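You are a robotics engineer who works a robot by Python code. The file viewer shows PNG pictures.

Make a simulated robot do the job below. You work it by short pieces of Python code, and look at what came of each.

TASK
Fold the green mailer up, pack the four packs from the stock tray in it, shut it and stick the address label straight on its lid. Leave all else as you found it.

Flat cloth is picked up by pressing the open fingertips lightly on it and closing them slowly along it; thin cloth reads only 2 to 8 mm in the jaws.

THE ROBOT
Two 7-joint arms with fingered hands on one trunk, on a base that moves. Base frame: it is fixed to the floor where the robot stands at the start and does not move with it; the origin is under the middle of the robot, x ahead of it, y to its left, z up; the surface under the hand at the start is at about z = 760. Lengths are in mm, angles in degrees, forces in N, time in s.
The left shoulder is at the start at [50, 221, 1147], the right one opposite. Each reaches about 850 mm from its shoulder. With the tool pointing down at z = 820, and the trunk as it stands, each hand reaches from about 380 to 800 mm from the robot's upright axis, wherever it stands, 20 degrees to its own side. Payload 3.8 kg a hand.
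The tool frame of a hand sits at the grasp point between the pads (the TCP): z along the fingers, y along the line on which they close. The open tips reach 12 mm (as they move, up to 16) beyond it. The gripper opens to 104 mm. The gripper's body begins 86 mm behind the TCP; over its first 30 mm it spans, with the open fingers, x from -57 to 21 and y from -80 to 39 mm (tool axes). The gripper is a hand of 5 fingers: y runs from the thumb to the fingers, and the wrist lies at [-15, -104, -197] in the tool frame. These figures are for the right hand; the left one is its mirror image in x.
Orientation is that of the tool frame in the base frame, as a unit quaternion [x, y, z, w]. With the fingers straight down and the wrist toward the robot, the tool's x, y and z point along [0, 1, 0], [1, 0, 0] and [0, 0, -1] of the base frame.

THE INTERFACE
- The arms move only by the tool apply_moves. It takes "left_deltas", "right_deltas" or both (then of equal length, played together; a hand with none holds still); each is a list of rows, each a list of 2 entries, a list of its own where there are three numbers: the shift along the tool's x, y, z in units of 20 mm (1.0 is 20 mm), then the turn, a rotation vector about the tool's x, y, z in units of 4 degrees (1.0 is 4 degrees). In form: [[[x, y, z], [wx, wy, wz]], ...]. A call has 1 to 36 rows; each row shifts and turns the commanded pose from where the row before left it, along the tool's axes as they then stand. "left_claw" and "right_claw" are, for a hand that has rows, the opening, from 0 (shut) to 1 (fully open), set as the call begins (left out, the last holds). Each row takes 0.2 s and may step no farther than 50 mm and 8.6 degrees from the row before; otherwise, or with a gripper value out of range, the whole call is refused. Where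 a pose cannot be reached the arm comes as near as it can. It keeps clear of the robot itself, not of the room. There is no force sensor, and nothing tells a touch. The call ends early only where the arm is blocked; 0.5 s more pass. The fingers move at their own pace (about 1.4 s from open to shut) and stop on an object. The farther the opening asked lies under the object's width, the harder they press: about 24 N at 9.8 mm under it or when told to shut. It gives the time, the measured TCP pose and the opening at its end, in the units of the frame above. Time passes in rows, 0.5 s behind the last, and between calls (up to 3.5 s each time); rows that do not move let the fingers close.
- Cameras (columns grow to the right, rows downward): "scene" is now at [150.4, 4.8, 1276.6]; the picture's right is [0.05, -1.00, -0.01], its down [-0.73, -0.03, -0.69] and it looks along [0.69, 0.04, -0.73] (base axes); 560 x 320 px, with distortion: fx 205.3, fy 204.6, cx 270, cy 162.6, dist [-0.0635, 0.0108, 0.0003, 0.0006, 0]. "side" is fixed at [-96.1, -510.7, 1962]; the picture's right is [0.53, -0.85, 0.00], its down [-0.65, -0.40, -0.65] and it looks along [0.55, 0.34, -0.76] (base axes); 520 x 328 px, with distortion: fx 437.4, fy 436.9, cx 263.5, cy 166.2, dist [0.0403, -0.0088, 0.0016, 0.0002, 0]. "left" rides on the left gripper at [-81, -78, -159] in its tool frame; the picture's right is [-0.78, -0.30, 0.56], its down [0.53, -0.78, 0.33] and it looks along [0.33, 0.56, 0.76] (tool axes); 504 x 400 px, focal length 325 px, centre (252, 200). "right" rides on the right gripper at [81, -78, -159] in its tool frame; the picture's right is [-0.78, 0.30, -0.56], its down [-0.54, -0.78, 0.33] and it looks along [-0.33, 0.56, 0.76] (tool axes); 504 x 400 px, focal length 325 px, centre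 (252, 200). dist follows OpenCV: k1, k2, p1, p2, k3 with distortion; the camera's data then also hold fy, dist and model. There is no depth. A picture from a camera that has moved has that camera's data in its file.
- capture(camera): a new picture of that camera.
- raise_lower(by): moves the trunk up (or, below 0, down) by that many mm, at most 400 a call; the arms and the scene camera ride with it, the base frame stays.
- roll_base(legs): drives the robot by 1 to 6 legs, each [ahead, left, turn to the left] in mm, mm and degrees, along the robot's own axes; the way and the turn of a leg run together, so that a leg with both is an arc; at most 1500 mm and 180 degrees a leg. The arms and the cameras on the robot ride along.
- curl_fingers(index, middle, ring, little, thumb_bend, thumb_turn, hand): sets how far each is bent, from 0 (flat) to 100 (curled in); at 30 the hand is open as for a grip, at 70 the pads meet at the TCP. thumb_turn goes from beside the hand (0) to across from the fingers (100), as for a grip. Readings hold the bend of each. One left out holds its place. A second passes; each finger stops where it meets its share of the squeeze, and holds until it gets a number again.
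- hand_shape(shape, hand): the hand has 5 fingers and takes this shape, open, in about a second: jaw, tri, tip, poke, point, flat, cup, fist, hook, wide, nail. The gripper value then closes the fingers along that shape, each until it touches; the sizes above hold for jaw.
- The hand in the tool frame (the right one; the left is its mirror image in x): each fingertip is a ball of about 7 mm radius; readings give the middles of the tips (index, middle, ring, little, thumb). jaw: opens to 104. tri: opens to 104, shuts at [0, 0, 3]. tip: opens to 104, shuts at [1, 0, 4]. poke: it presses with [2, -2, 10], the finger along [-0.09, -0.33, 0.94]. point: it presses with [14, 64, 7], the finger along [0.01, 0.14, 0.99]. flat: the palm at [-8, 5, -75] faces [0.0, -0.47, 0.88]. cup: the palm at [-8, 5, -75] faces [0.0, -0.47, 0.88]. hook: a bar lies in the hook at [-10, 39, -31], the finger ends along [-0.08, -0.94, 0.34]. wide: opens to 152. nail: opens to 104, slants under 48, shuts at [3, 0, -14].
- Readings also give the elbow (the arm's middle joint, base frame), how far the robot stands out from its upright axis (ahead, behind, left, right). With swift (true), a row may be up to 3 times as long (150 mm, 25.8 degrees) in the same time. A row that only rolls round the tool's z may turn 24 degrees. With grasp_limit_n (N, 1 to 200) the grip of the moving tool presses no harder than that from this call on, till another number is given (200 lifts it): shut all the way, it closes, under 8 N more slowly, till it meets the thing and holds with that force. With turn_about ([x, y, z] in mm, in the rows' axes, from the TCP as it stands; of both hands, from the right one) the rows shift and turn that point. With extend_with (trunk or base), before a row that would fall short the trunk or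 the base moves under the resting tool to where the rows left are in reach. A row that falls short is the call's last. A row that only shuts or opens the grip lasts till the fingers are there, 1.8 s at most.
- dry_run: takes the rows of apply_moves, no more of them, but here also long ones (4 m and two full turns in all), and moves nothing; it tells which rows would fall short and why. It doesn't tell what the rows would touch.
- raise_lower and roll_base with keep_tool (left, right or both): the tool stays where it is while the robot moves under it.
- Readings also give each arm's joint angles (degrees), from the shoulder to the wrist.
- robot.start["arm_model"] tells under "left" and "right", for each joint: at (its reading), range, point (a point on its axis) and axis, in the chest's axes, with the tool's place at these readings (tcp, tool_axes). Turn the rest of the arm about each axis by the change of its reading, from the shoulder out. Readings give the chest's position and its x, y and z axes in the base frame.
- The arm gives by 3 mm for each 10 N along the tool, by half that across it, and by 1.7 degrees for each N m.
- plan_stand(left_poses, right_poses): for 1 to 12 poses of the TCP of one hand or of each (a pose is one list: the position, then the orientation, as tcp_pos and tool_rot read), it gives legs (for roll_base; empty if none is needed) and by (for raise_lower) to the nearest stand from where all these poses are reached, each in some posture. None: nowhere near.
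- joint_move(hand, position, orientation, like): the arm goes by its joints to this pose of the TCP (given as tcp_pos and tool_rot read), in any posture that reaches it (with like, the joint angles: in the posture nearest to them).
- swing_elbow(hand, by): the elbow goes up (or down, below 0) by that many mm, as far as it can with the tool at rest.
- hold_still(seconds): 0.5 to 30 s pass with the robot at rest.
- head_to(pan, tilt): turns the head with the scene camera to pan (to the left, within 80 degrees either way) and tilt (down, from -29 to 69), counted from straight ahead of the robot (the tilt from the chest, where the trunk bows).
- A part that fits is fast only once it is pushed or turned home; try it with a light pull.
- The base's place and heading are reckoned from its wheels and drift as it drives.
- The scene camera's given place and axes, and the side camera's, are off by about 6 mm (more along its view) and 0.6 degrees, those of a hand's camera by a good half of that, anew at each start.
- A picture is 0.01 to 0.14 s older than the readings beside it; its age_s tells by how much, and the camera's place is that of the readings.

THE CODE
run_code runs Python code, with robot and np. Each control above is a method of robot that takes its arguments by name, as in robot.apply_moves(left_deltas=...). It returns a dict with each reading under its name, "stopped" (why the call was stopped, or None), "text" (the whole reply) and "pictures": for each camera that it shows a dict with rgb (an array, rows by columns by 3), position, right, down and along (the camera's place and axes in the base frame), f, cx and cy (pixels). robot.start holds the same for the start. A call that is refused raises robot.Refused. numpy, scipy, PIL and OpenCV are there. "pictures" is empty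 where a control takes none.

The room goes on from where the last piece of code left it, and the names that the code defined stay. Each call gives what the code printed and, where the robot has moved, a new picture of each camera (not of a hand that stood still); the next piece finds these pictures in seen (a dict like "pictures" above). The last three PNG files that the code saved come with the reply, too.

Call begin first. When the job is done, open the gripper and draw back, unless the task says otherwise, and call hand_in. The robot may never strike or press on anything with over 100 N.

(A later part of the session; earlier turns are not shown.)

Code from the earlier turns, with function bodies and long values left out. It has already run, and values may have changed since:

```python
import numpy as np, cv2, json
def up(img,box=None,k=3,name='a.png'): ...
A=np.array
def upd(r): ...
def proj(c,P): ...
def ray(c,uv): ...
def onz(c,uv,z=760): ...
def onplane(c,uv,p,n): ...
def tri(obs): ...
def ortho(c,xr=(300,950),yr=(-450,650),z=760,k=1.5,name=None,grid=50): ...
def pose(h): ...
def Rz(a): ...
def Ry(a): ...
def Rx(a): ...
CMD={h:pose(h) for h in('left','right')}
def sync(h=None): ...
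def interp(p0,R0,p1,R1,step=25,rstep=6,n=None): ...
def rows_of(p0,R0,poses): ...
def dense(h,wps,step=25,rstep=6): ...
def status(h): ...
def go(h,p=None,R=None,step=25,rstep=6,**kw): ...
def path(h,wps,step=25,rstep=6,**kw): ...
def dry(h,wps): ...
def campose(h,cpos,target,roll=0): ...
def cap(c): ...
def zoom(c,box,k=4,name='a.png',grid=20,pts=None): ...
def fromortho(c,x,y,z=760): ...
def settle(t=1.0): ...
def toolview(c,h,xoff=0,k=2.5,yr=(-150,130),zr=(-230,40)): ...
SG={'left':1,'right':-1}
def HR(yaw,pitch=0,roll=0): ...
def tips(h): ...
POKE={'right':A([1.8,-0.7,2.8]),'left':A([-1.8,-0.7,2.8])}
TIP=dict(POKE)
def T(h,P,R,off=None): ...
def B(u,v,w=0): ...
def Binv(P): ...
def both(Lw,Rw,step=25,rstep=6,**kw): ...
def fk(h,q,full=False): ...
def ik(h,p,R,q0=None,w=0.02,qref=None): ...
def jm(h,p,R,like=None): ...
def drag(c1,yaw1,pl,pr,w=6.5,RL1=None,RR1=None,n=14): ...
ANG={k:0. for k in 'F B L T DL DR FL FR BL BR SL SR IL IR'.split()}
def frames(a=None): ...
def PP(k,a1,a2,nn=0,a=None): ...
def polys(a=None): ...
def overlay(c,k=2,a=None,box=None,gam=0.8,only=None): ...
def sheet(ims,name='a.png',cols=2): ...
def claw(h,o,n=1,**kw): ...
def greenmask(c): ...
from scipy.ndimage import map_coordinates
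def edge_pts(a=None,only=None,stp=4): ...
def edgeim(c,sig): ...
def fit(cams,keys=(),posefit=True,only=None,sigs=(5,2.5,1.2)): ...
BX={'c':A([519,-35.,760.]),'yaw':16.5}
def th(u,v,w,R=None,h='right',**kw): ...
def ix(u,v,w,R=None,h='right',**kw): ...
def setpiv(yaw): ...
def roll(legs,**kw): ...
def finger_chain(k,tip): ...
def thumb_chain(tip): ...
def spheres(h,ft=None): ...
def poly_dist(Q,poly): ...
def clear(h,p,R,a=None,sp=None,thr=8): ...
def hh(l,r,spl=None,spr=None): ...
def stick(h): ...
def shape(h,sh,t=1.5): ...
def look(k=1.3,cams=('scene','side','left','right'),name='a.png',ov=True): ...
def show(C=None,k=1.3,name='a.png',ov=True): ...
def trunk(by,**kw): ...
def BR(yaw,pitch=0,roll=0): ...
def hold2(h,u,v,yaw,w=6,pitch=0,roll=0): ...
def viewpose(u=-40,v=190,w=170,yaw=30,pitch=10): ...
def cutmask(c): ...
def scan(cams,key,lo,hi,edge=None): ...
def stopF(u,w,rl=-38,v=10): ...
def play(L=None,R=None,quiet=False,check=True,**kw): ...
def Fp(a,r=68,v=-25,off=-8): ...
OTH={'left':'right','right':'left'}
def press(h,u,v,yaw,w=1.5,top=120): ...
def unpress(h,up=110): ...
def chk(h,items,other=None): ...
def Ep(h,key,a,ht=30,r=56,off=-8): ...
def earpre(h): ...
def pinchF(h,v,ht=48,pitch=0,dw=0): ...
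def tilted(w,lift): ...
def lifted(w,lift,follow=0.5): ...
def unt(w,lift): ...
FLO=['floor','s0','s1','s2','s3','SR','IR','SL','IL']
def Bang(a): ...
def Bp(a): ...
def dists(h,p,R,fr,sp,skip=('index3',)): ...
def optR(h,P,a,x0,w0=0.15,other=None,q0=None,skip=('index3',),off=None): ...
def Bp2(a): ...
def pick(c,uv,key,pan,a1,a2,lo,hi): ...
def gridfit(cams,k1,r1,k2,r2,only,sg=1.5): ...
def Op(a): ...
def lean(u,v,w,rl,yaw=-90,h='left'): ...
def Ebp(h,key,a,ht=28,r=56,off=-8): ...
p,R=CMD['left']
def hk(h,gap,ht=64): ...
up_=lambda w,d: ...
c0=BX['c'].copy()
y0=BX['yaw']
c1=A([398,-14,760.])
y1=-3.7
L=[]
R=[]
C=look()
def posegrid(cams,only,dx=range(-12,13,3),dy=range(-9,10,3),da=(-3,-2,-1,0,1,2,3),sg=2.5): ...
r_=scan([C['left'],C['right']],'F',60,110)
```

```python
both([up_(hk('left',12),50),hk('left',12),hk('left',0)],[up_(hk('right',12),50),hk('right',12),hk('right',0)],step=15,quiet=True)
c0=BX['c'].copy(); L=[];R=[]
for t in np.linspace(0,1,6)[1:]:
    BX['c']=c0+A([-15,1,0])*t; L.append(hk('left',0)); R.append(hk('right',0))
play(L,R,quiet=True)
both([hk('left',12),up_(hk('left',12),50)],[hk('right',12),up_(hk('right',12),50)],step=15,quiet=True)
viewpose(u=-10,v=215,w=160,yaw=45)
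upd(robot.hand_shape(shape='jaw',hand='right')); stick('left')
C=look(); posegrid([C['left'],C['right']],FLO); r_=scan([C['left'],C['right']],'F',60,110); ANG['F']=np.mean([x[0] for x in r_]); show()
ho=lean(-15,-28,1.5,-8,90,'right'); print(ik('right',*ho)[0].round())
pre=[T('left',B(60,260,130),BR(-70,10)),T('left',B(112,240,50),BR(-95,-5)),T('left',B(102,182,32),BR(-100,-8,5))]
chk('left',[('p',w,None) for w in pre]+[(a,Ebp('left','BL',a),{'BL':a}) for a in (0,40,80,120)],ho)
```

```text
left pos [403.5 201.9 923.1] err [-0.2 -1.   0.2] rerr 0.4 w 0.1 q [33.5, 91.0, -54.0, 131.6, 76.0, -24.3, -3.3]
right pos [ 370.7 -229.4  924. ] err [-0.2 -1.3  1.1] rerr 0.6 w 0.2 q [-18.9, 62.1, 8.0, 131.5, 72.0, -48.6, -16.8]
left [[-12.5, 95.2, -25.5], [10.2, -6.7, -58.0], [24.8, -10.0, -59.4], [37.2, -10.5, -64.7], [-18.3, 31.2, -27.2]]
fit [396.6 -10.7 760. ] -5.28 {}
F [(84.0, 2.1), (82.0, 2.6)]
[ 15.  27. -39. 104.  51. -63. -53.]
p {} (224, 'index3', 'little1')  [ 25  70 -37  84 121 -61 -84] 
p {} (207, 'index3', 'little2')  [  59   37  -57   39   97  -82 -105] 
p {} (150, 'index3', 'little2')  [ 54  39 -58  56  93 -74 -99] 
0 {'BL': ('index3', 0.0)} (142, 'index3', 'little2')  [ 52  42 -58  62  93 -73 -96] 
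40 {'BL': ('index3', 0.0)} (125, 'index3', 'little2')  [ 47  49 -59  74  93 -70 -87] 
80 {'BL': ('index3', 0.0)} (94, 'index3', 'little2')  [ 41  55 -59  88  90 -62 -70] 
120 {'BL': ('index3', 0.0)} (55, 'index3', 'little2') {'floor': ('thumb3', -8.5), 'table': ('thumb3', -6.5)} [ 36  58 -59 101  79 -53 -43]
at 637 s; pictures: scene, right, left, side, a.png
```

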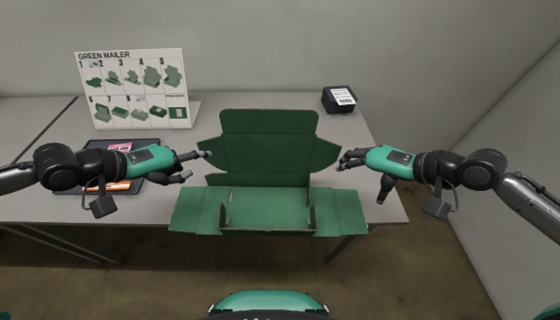

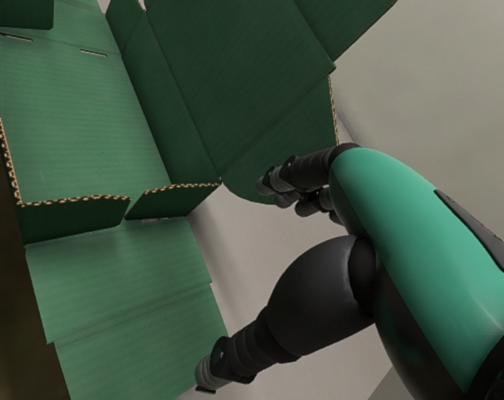

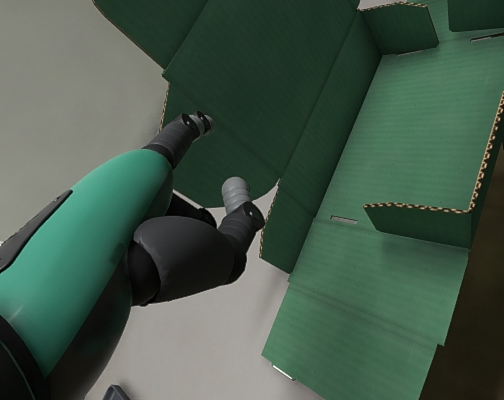

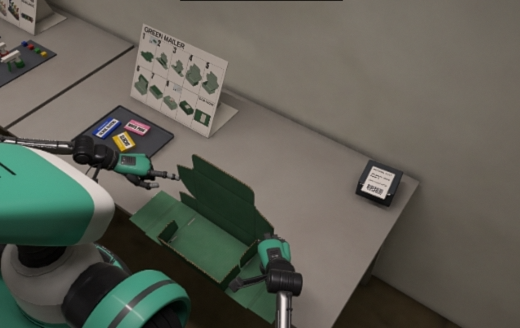

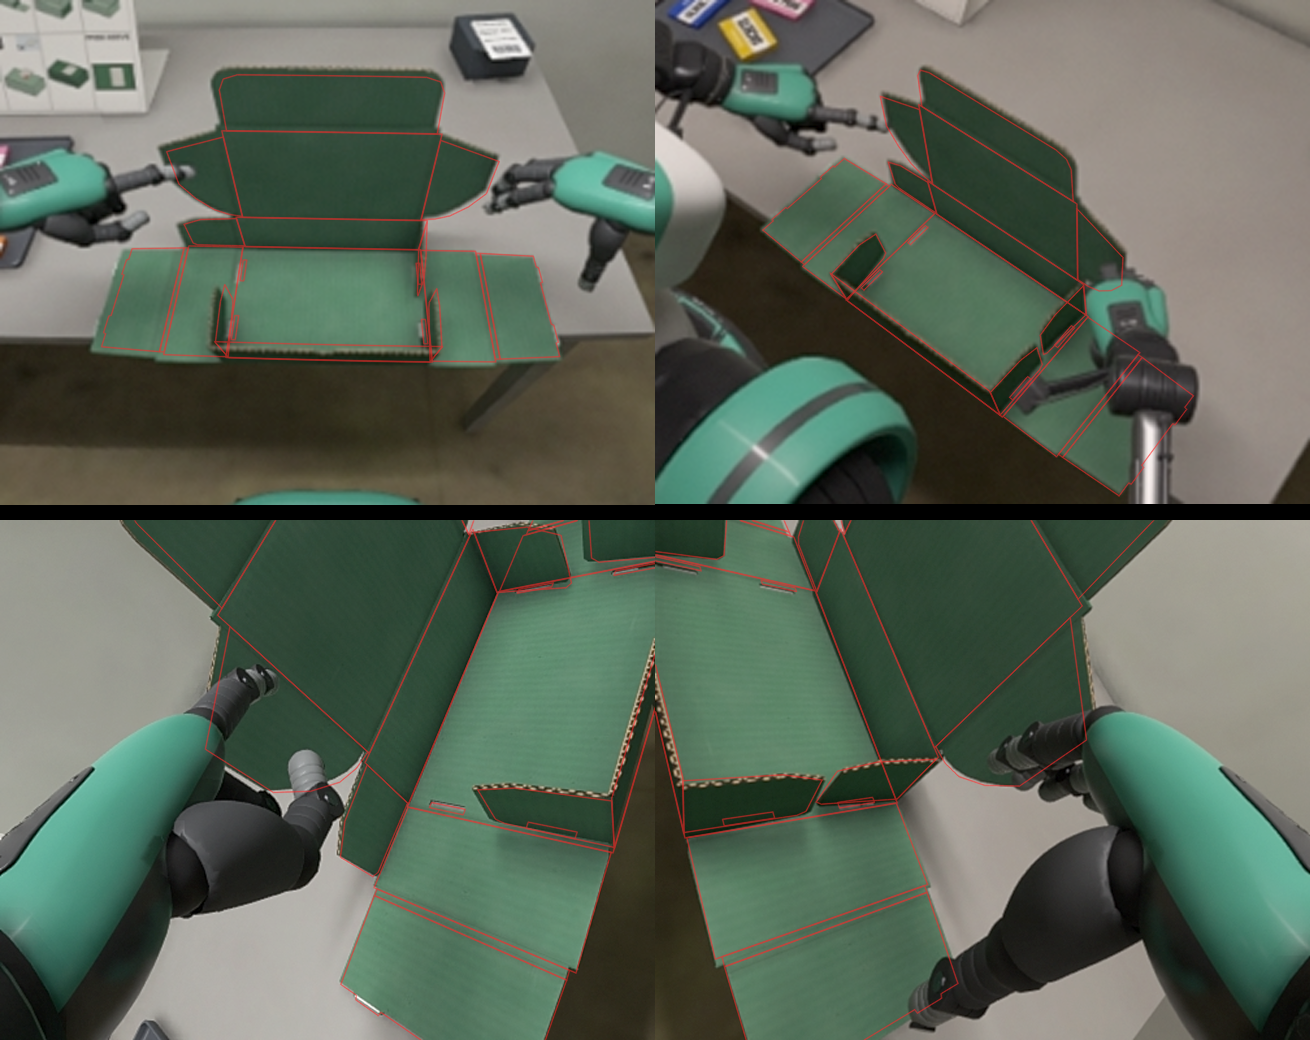

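```python
def seat(h,u,v,rl=5,w=2.5,top=135):
    sd=SG[h]; f=lambda w_: lean(u,v,w_,sd*rl,-sd*90,h)
    path(h,[f(top),f(20)],quiet=True); go(h,*f(w),step=3); print(Binv(tips(h)).round(1)[[0,1,4]].tolist())
def unseat(h,top=125):
    p,R=CMD[h]; path(h,[(p+A([0,0,20]),R)],step=5,quiet=True); go(h,p+Rz(BX['yaw']).apply([-6,0,top]),R,quiet=True)
go('left',*T('left',B(20,230,165),BR(-55,10)),quiet=True)
chk('right',[(i,w,None) for i,w in enumerate(dense('right',[lean(-3,-25,135,-5,90,'right'),lean(-3,-25,10,-5,90,'right')],step=60,rstep=20))])
seat('right',-3,-25)
path('left',pre,quiet=True)
path('left',[Ebp('left','BL',a) for a in list(range(0,115,6))+[116]],step=8); settle(3)
R=CMD['left'][1]
path('left',[Ebp('left','BL',a) for a in (108,100,92,84,78)]+[T('left',B(22,170,34),R),T('left',B(20,195,80),BR(-60,0))],step=8)
ANG['BL']=89; C=look()
```

```text
0 {'DR': ('little2', 2.5)} (335, 'index3', 'index3')  [ -1  56  -9 130  68 -57 -21] 
1 {} (282, 'index3', 'index3')  [ 12  48 -22 126  65 -65 -26] 
2 {} (233, 'index3', 'index3')  [ 22  40 -32 121  63 -72 -31] 
3 {} (180, 'index3', 'little2')  [ 30  32 -40 115  62 -77 -36] 
4 {} (182, 'index3', 'little1')  [ 26  31 -41 111  59 -72 -41] 
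5 {} (188, 'index3', 'little1')  [ 24  30 -42 106  58 -68 -45] 
6 {'floor': ('thumb3', -0.0), 'table': ('thumb3', 2.0)} (202, 'index3', 'little1') {} [ 22  29 -44 100  57 -63 -50] 
right pos [395.6 -34.1 771.4] err [1.3 1.7 6.2] rerr 0.7 w 95.7 q [25.2, 31.4, -48.5, 99.9, 60.3, -59.3, -48.4]
[[-2.3, 35.3, 9.4], [15.2, 34.2, 9.6], [-0.9, -85.0, 8.9]]
left pos [424.1 189.4 775.8] err [-0.7 -1.7  1.7] rerr 0.2 w 54.9 q [49.9, 60.9, -75.7, 100.3, 85.7, -46.9, -45.1]
left pos [406.7 272.8 816.5] err [ 0.7 -0.6  2. ] rerr 0.3 w 51.0 q [41.8, 81.2, -69.8, 108.4, 105.0, -34.4, -54.1]
at 660 s; pictures: scene, right, left, side, a.png
```

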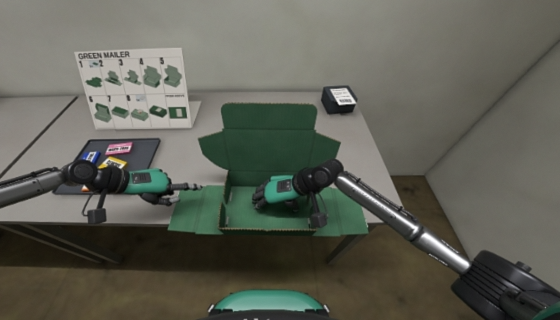

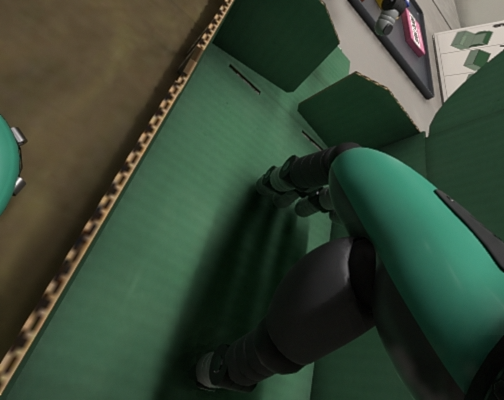

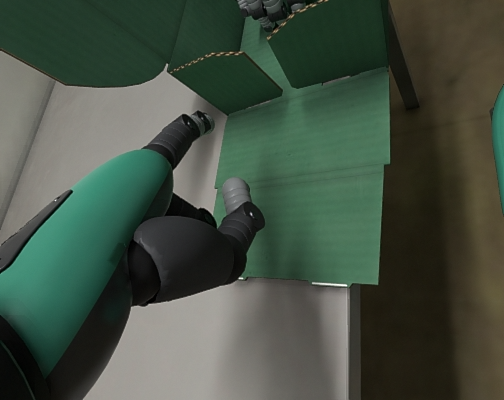

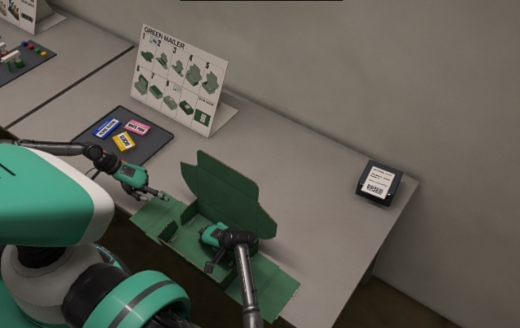

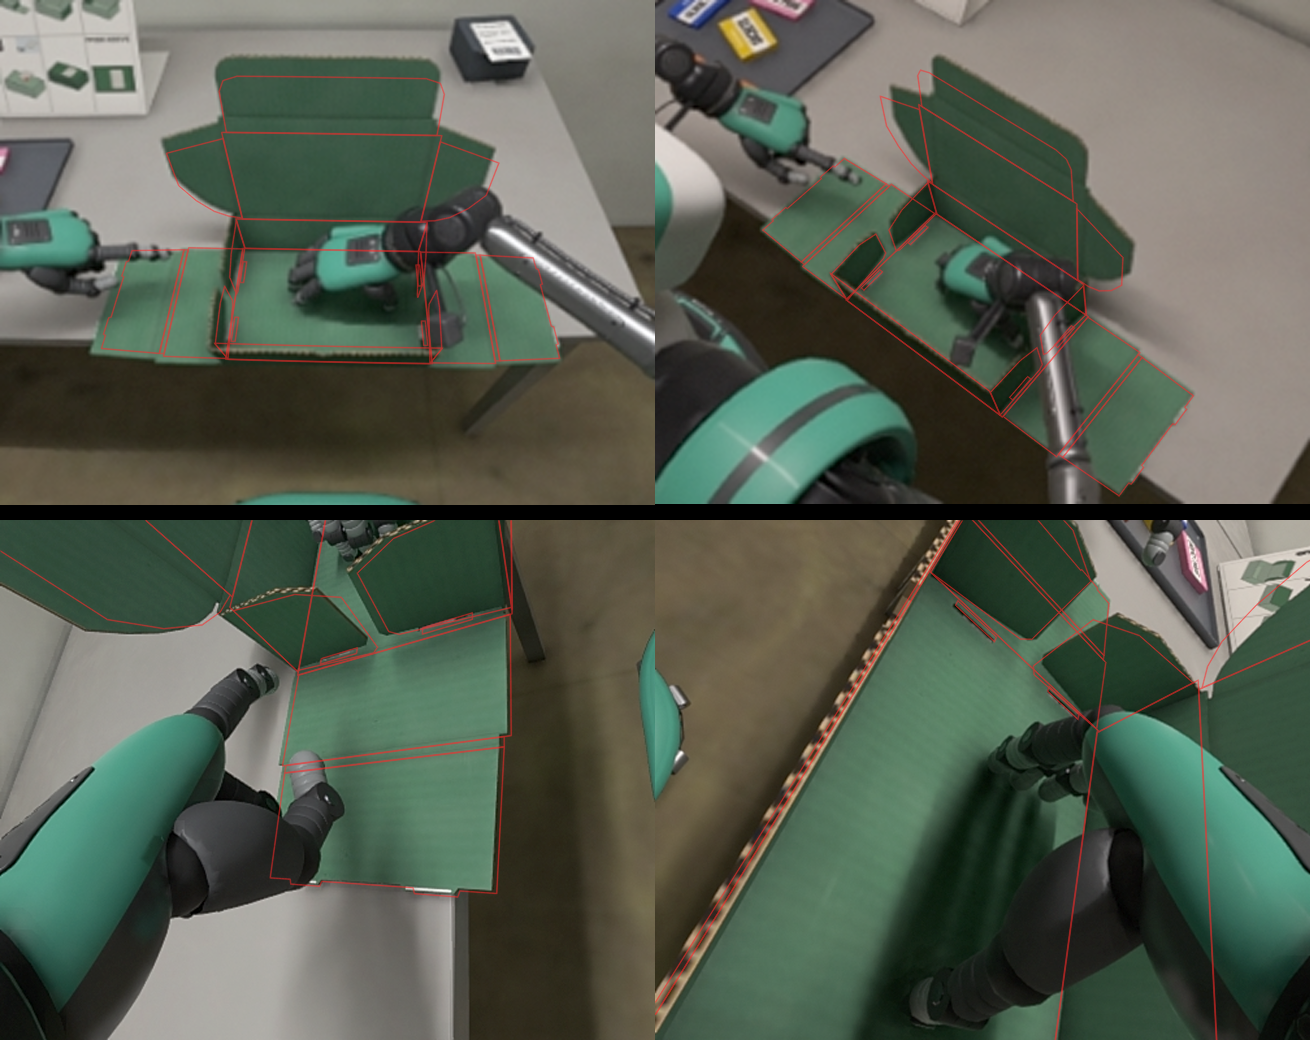

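```python
gridfit([C['scene'],C['side'],C['left']],'B',range(84,96,1),'L',range(-12,3,2),['B','L','T','DL','DR'])
# more room: right hand 14 mm to the right
p,R=CMD['right']; path('right',[lean(-3,-25,18,-5,90,'right'),lean(0,-40,18,-5,90,'right')],step=8,quiet=True); go('right',*lean(0,-40,2.5,-5,90,'right'),step=3)
def Fn(a): return T('left',PP('F',100,62,-8,{'F':a}),BR(-65,12))
nud=[T('left',B(-60,230,110),BR(-60,10)),T('left',B(-112,190,70),BR(-62,12)),T('left',B(-110,100,63),BR(-65,12)),Fn(83),Fn(90)]
chk('left',[(i,w,None) for i,w in enumerate(nud)])
def Sp(h,a,r=68,u=None):
    sd=SG[h]; k='SL' if sd>0 else 'SR'
    u=np.interp(a,[12,60],[-67,-15]) if u is None else u
    return T(h,PP(k,u,r,-8,{k:a}),BR(-sd*np.interp(a,[0,30,70],[48,58,80]),np.interp(a,[0,30,90],[30,28,5])))
chk('left',[(a,Sp('left',a),{'SL':a}) for a in (-6,0,10,20,30,45,60,75,90)])
```

```text
[(np.float32(1.411), 86, -2), (np.float32(1.407), 87, -4), (np.float32(1.396), 85, 0)]
right pos [396.6 -49.1 772. ] err [1.  1.8 6.7] rerr 0.7 w 100.9 q [24.7, 33.4, -47.5, 100.5, 62.0, -59.1, -49.8]
0 {} (223, 'index3', 'little1')  [  49   98  -89  115  148  -27 -100] 
1 {} (199, 'index3', 'index2')  [  76   96 -126  118  155  -21 -116] 
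2 {} (128, 'index3', 'index1')  [  76   83 -129  124  149   -6 -107] 
3 {'F': ('index3', -0.7), 'FL': ('index2', 5.5)} (117, 'index3', 'index1')  [  76   81 -128  122  149   -7 -105] 
4 {'F': ('index3', -7.8), 'FL': ('index2', 1.2)} (112, 'index3', 'index1') {'floor': ('thumb3', -7.2), 'table': ('thumb3', -5.2)} [  78   81 -129  121  149   -7 -103] 
-6 {'SL': ('index2', -7.5), 'PL': ('index2', -6.4), 'IL': ('index2', -3.4), 'table': ('index3', 4.0)} (173, 'index3', 'index3')  [  33   69 -102   87   48   43    0] 
0 {'SL': ('index2', -8.2), 'PL': ('index2', -7.5), 'IL': ('index2', -5.0), 'table': ('index3', 3.9)} (174, 'index3', 'index3')  [  34   70 -102   89   48   42    0] 
10 {'SL': ('index2', -6.3), 'PL': ('index2', -7.4), 'IL': ('index2', -6.8), 'table': ('index3', 4.9)} (174, 'index3', 'index3')  [  37   72 -104   90   42   41    5] 
20 {'SL': ('index2', -4.1), 'PL': ('index2', -4.7), 'IL': ('index1', -6.0), 'table': ('little1', -0.2)} (170, 'index3', 'index3')  [  42   73 -105   91   34   39   12] 
30 {'SL': ('index2', -1.8), 'PL': ('index2', -2.3), 'IL': ('index2', -1.7), 'table': ('little1', -10.1)} (164, 'index3', 'index3')  [  47   74 -107   91   27   39   20] 
45 {'SL': ('index3', -0.2), 'PL': ('index2', 0.1), 'IL': ('index2', 0.6), 'table': ('thumb2', 7.3)} (155, 'index3', 'index3')  [  63   74 -114   92    7   35   40] 
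60 {'SL': ('index3', -0.4), 'PL': ('index3', 1.9), 'IL': ('index2', 2.9)} (143, 'index3', 'little2')  [  77   70 -122   92  -10   36   57] 
75 {'SL': ('index3', -0.7), 'PL': ('index3', 3.4), 'IL': ('index2', 5.2)} (129, 'index3', 'little1')  [  88   67 -129   95  -22   35   69] 
90 {'FL': ('index3', -0.3), 'SL': ('index3', -0.8), 'PL': ('index3', 4.0), 'IL': ('index3', 7.2)} (113, 'index3', 'little1') {'floor': ('thumb3', -7.2), 'table': ('thumb3', -5.2)} [  94   67 -133  101  -37   31   87]
at 664 s; pictures: scene, right, side
```

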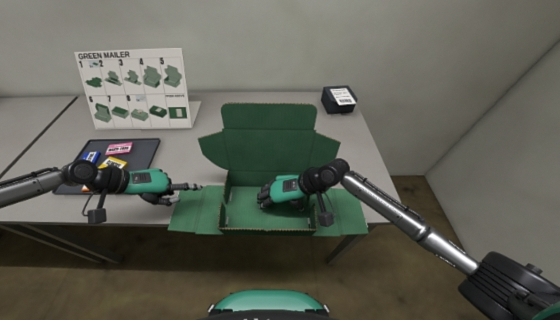

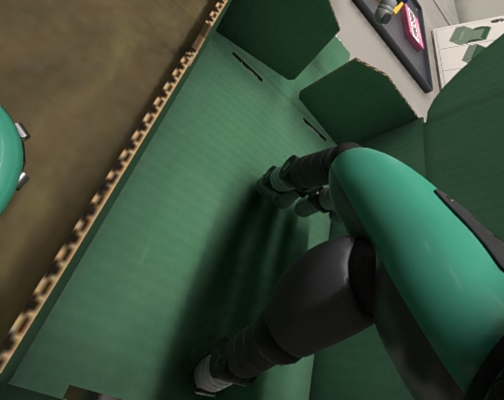

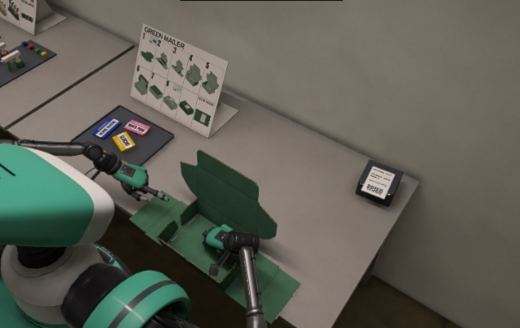

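```python
ANG.update({'B':87,'L':-3})
def Sp(h,a,r=66,u=None):
    sd=SG[h]; k='SL' if sd>0 else 'SR'
    u=np.interp(a,[32,68],[-67,-15]) if u is None else u
    return T(h,PP(k,u,r,-8,{k:a}),BR(-sd*np.interp(a,[0,35,72],[45,50,80]),np.interp(a,[0,35,90],[32,28,5])))
R0=Sp('left',0)[1]
und=[T('left',B(-115,120,63),BR(-62,12)),T('left',B(-125,200,40),BR(-50,22)),T('left',B(-105,200,-18),R0),T('left',B(-68,193,-18),R0)]
chk('left',[(i,w,None) for i,w in enumerate(und)]+[(a,Sp('left',a),{'SL':a}) for a in (20,35,45,55,70)])
r=dry('left',nud+und+[Sp('left',a) for a in range(0,91,15)])
path('left',nud[:3],quiet=True); path('left',nud[3:],step=4); settle(0.5)
path('left',und[:1],step=8,quiet=True); path('left',und[1:])
ANG['F']=89; C=look()
```

```text
0 {} (145, 'index3', 'index1')  [  19   88  -73  124  146   -7 -105] 
1 {} (208, 'index3', 'index3')  [ -56   58    6  111  147  -28 -122] 
2 {} (196, 'index3', 'index3')  [ -35   40   -5   88  147  -42 -133] 
3 {'SL': ('index2', 1.9), 'PL': ('index2', 2.0), 'IL': ('index2', 2.0), 'table': ('index3', 4.9)} (173, 'index3', 'index3')  [ -28   40   -9   86  145  -40 -129] 
20 {'SL': ('index2', -4.5), 'PL': ('index2', -4.7), 'IL': ('index2', -3.8)} (171, 'index3', 'index3')  [ -32   48   -7   95  144  -35 -123] 
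35 {'SL': ('index2', -1.6), 'PL': ('index2', -1.6), 'IL': ('index2', -0.6)} (165, 'index3', 'index3')  [ -33   54   -8  100  144  -32 -119] 
45 {'SL': ('index3', -0.2), 'PL': ('index2', 0.2), 'IL': ('index2', 1.6)} (157, 'index3', 'index3')  [ -23   62  -15  100  138  -34 -109] 
55 {'SL': ('index3', -0.3), 'PL': ('index2', 1.9), 'IL': ('index2', 3.0)} (148, 'index3', 'index3')  [ -9  65 -24  98 128 -40 -98] 
70 {'SL': ('index3', -0.6), 'PL': ('index3', 3.5), 'IL': ('index2', 5.3)} (133, 'index3', 'little2') {'floor': ('thumb3', -7.2), 'table': ('thumb3', -5.2)} [ 10  61 -33  93 113 -55 -88] 
every row is in reach
left fingertips at the last pose, as now bent (base frame): [[395.0, 123.0, 828.0], [408.0, 230.0, 852.0], [423.0, 234.0, 853.0], [435.0, 236.0, 858.0], [384.0, 187.0, 823.0]]
left pos [300.6 182.3 779.5] err [ 0.8 -1.6  1.2] rerr 0.2 w 50.2 q [42.9, 82.8, -91.4, 121.4, 123.0, -10.6, -80.8]
left pos [314.3 247.9 669. ] err [ 1.   0.4 -0.9] rerr 0.1 w 50.7 q [-28.5, 28.7, 2.8, 85.2, 124.7, -47.3, -119.0]
at 677 s; pictures: scene, right, left, side, a.png
```

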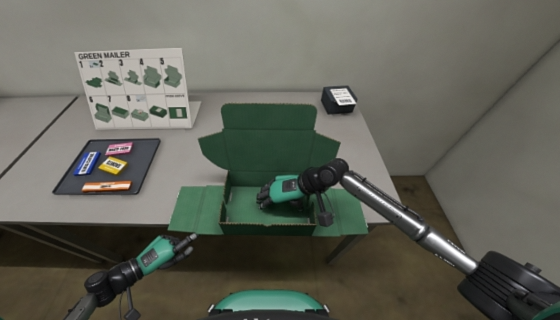

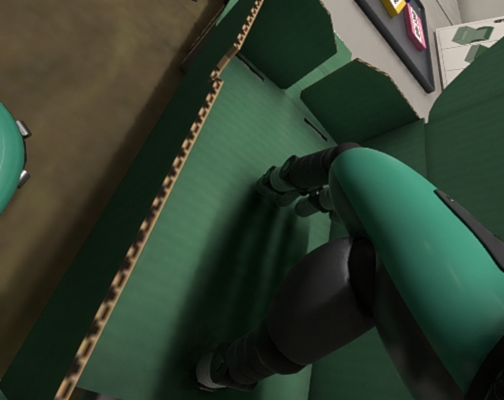

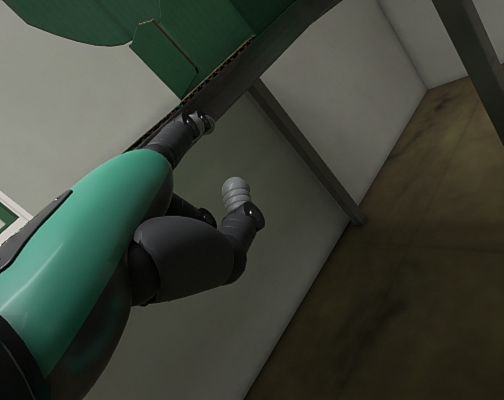

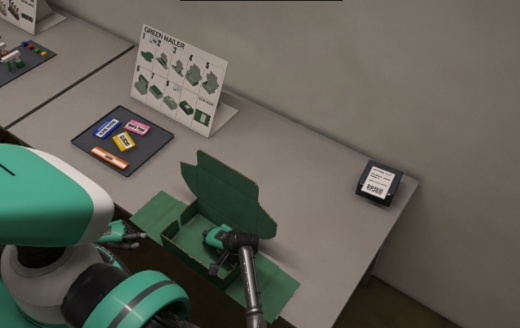

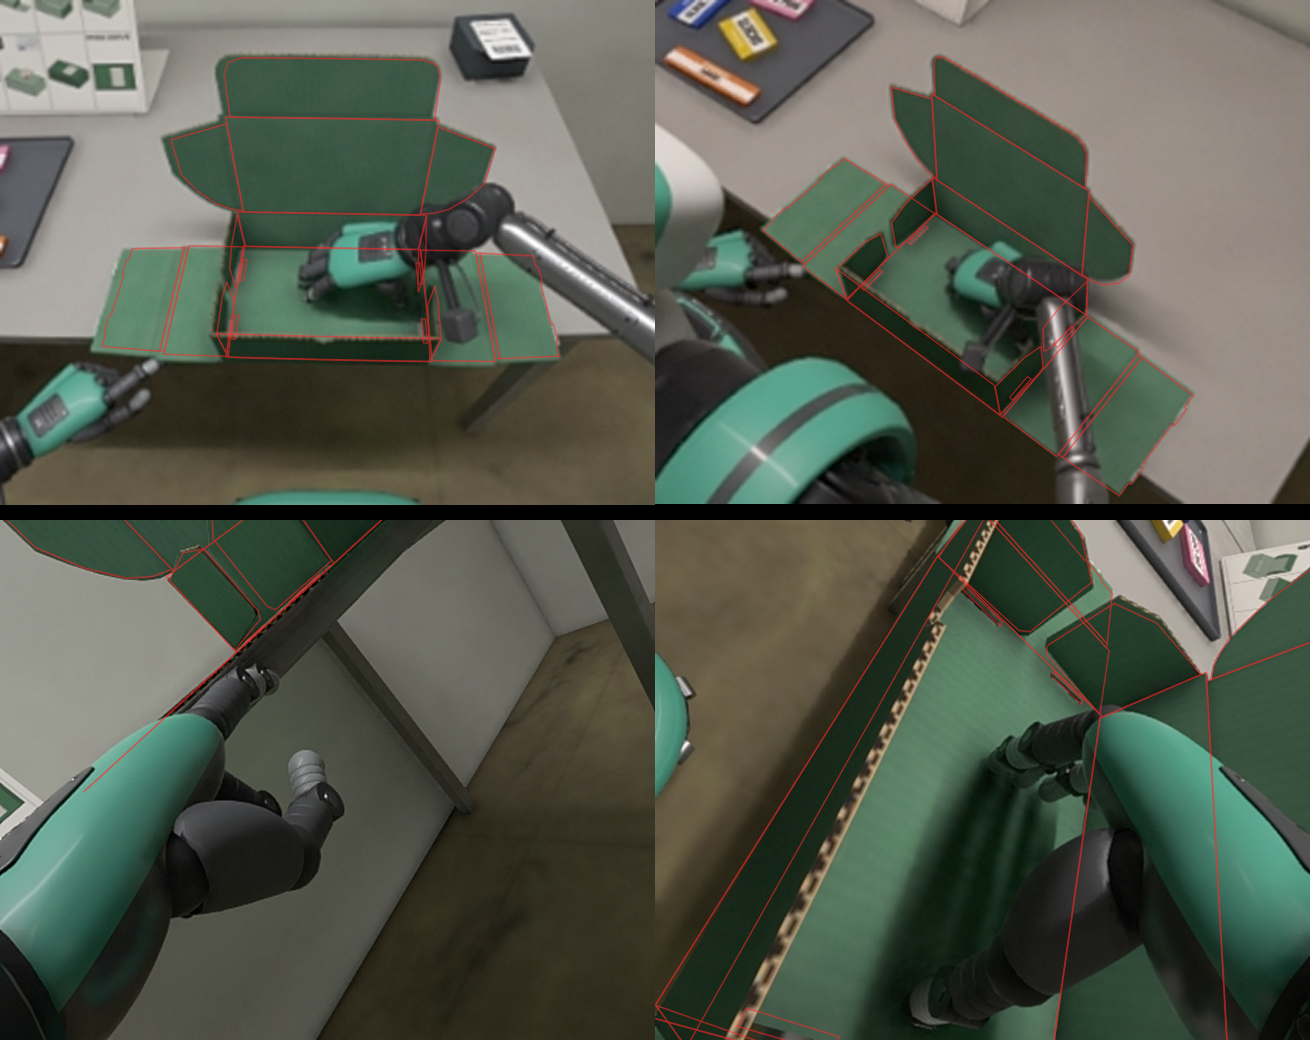

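```python
r_=scan([C['right']],'F',70,110); ANG['F']=93
R1=BR(-80,-15)
def Fi(a,gap=0): return T('left',PP('F',88,68,8+gap,{'F':a}),R1)
print([clear('left',*Fi(a),{'F':a}) for a in (93,88)],hh(Fi(88),CMD['right']))
wp=[und[2],und[1],T('left',B(-100,200,115),BR(-65,5)),up_(Fi(93,10),45),Fi(93,10)]
chk('left',[(i,w,None) for i,w in enumerate(wp)])
path('left',wp,quiet=True); path('left',[Fi(93),Fi(87.5)],step=3); settle(0.5); path('left',[Fi(88,10),up_(Fi(88,10),45)],step=10,quiet=True)
ANG['F']=88; C=look(); r_=scan([C['right'],C['left']],'F',70,110)
```

```text
F [(76.5, 7.1)]
[{'F': ('index3', 0.6)}, {'F': ('index3', 0.6)}] (96, 'index3', 'index1')
0 {} (196, 'index3', 'index3')  [ -35   28    6   88  126  -49 -122] 
1 {} (208, 'index3', 'index3')  [ -51   40   13  110  117  -40 -103] 
2 {} (213, 'index3', 'index1')  [-51  58  29 125  96 -54 -67] 
3 {} (97, 'index3', 'index1')  [  8  43 -17 126  61 -92 -41] 
4 {} (87, 'index3', 'index1') {'floor': ('thumb3', -6.5), 'table': ('thumb3', -4.5)} [  5  41 -18 121  56 -87 -46] 
left pos [335.3 181.9 831.4] err [ 1.4 -1.2  2.1] rerr 0.3 w 50.9 q [13.6, 59.1, -34.4, 124.4, 65.3, -72.5, -36.8]
F [(77.0, 7.1), (91.0, 2.0)]
at 689 s; pictures: scene, left, side, a.png
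```

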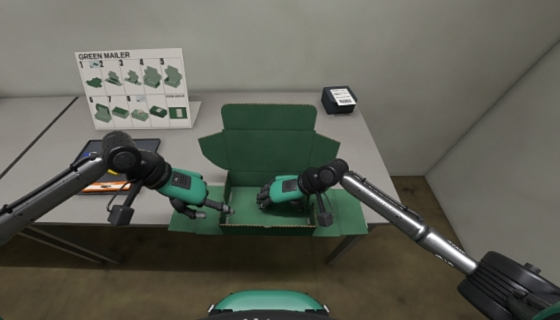

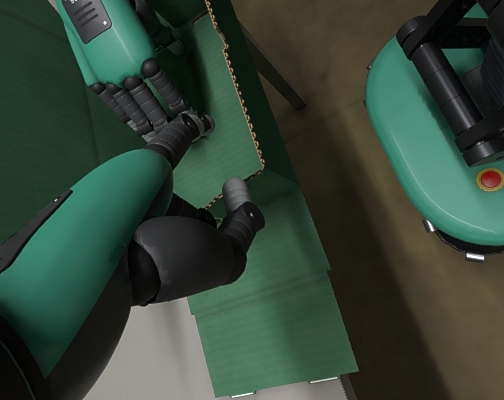

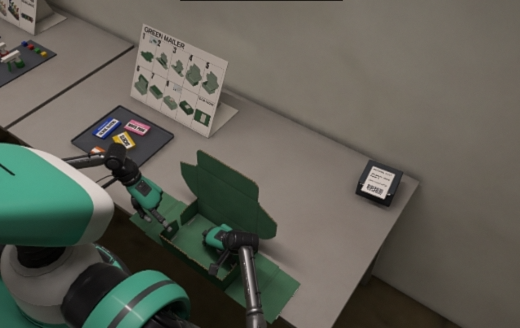

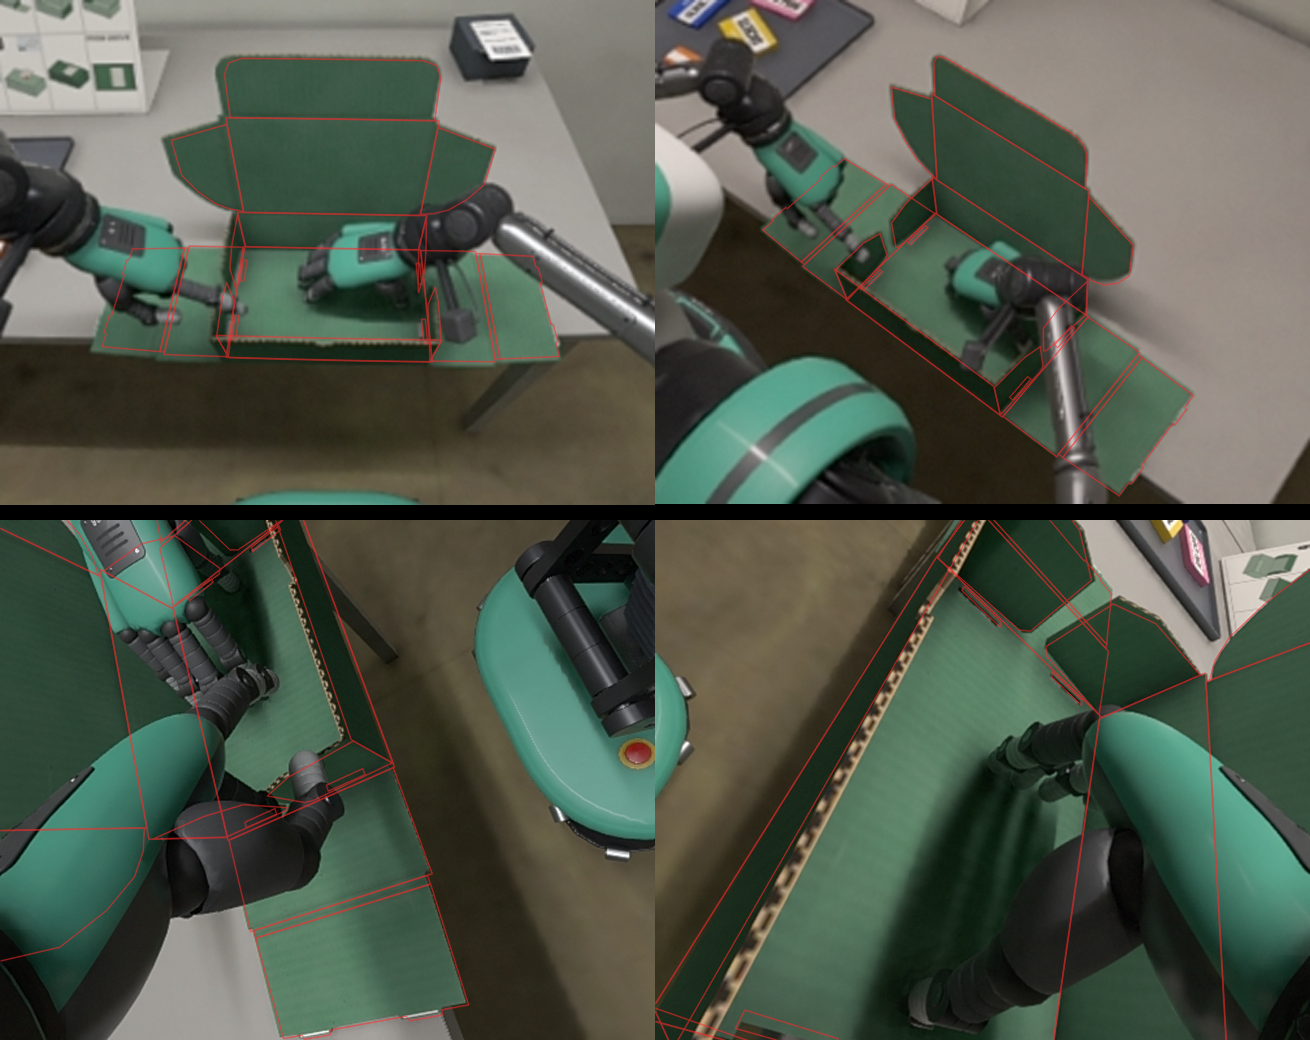

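```python
import inspect
look();
```

```text
at 691 s; pictures: a.png
```

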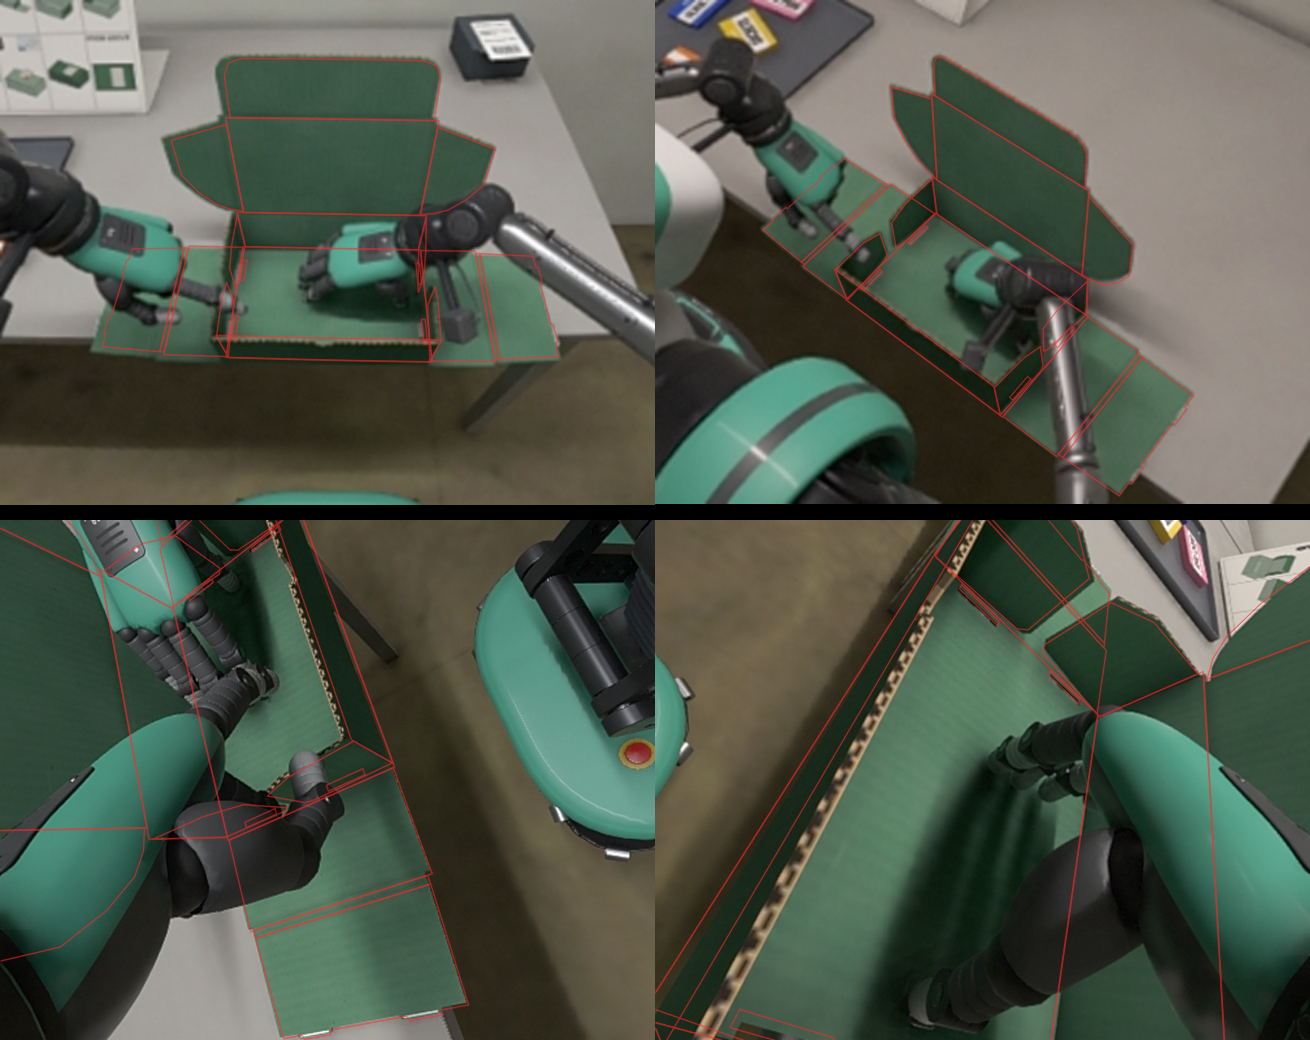

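```python
w0=T('left',B(-100,200,115),BR(-65,5))
for w in [w0]+und[1:]+[Sp('left',0)]:
    print(Binv(w[0]+w[1].apply(TIP['left'])).round(0), clear('left',*w))
path('left',[w0]+und[1:],quiet=False)
look();
```

```text
[-100.  200.  115.] {}
[-125.  200.   40.] {}
[-105.  200.  -18.] {}
[-68. 193. -18.] {'SL': ('index2', 1.9), 'PL': ('index2', 2.1), 'IL': ('index2', 2.4), 'table': ('index3', 5.0)}
[-67. 192.  -7.] {'SL': ('index2', -7.6), 'PL': ('index2', -6.0), 'IL': ('index2', -3.6), 'table': ('index3', 4.0)}
left pos [315.8 246.9 670.6] err [ 2.5 -0.6  0.7] rerr 0.3 w 50.9 q [-26.1, 14.8, 15.9, 86.0, 105.0, -58.9, -111.6]
at 698 s; pictures: scene, left, side, a.png
```

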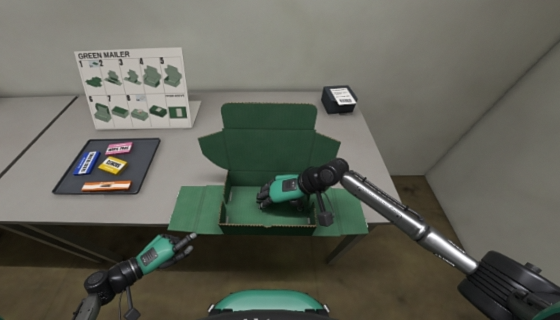

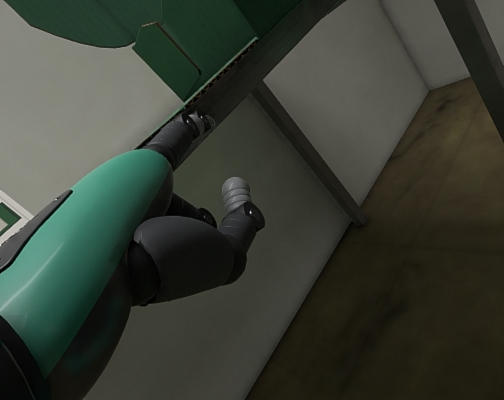

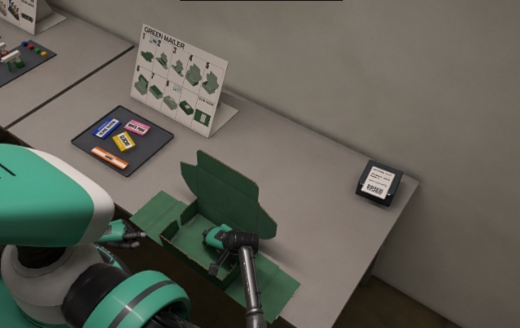

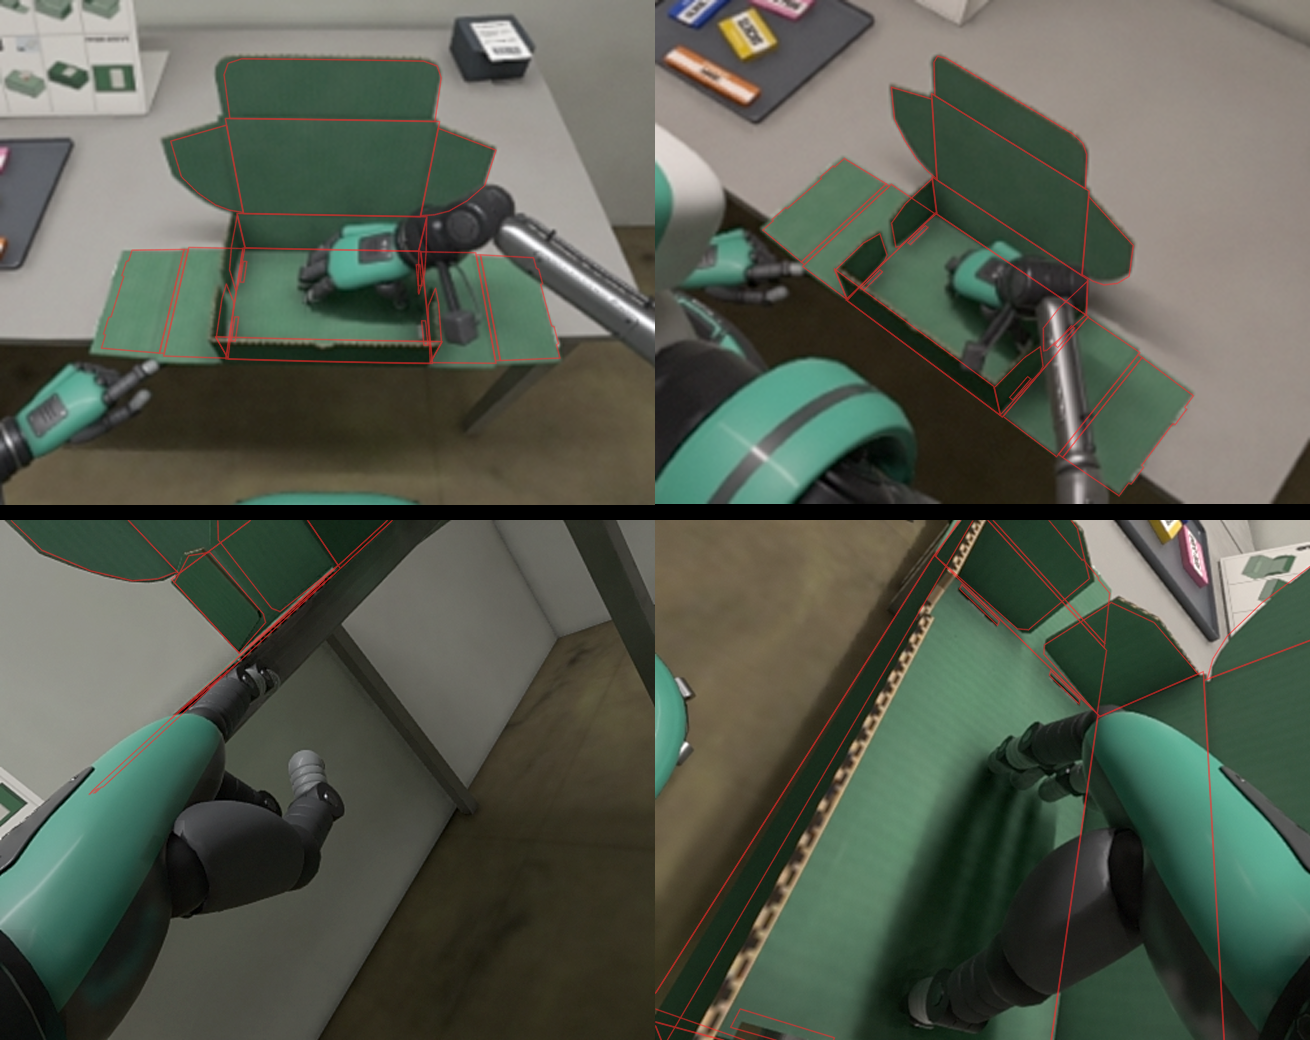

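```python
path('left',[Sp('left',a) for a in (0,8,16,24,32,40,48)],step=10)
ANG['SL']=48
look();
```

```text
left pos [350.1 244.7 745.9] err [ 1.6 -0.9  1.3] rerr 0.4 w 44.0 q [-22.4, 31.1, 9.7, 99.5, 95.2, -61.7, -88.8]
at 703 s; pictures: scene, left, side, a.png
```

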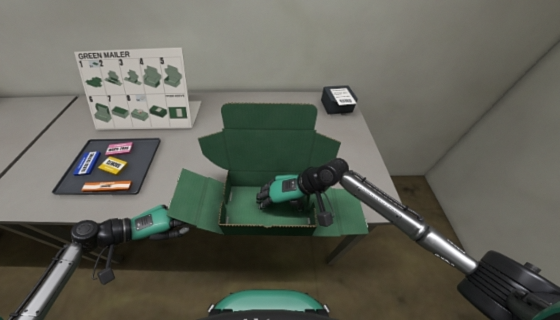

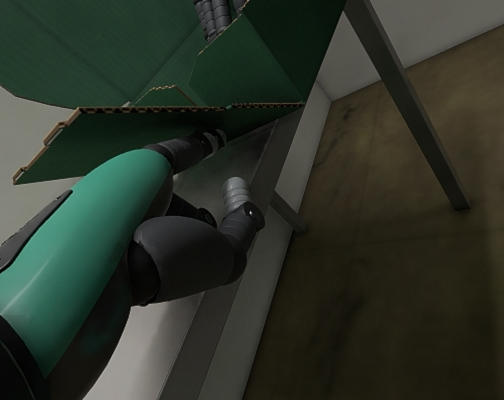

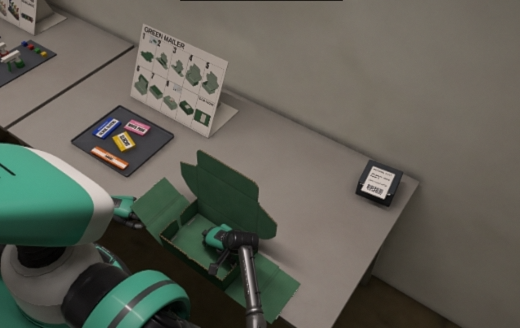

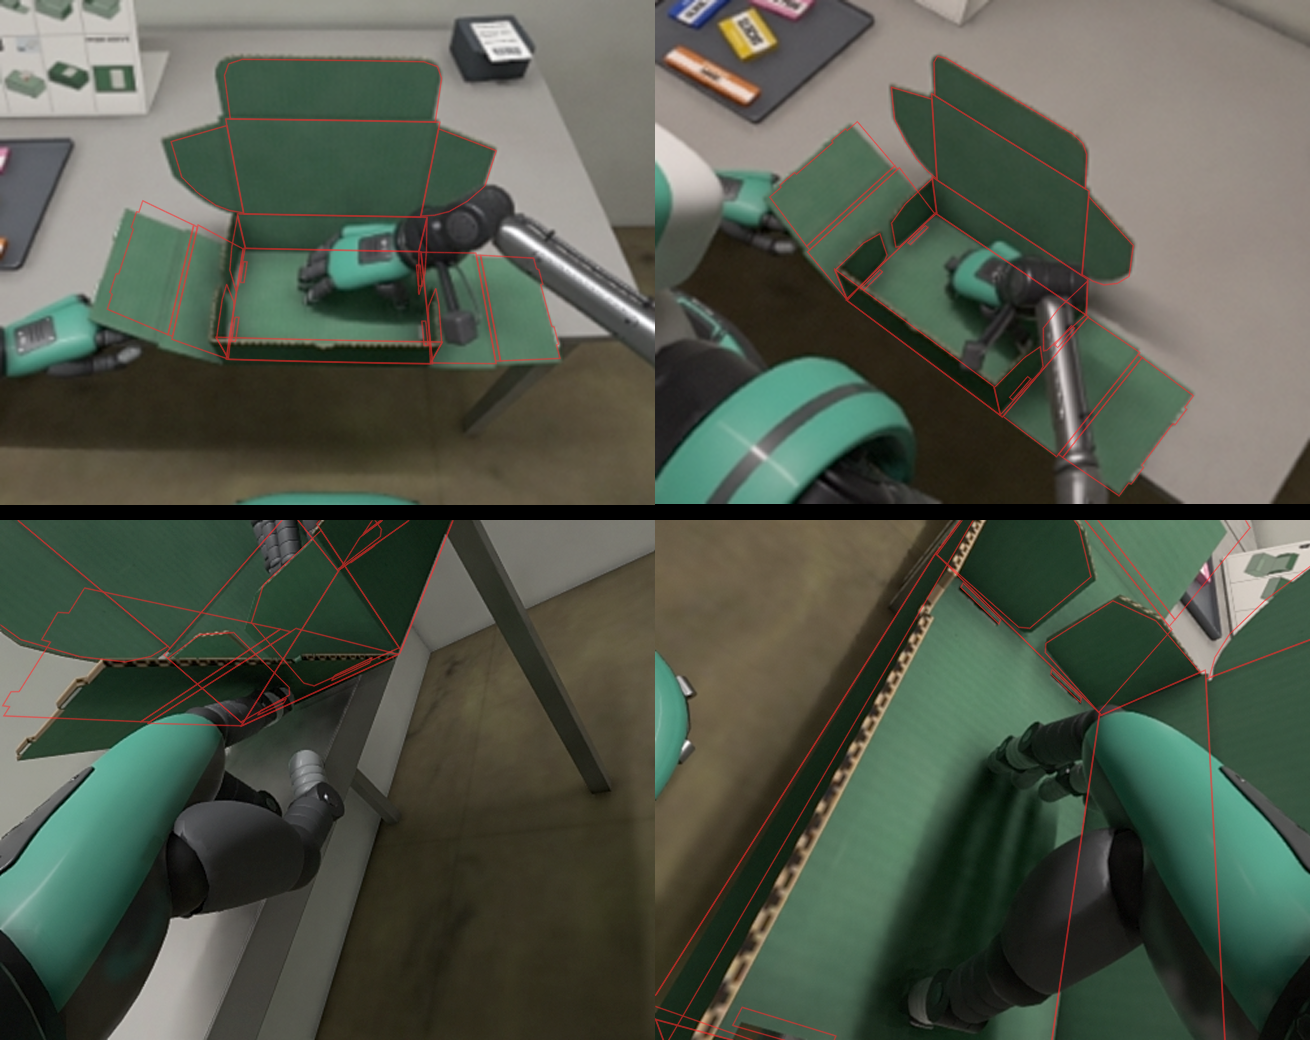

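```python
path('left',[Sp('left',a) for a in (56,64,72,80,86,90)],step=10)
ANG['SL']=88
C=look()
print(tips('left')[0], Binv(tips('left'))[0].round(1))
```

```text
left pos [400.4 218.8 796.1] err [1.6 0.8 2.8] rerr 0.9 w 49.7 q [2.2, 42.0, -8.6, 101.0, 81.0, -75.1, -72.2]
[391.41779915 125.00700141 829.26147588] [-17.6 134.6  69.3]
at 708 s; pictures: scene, left, side, a.png
```

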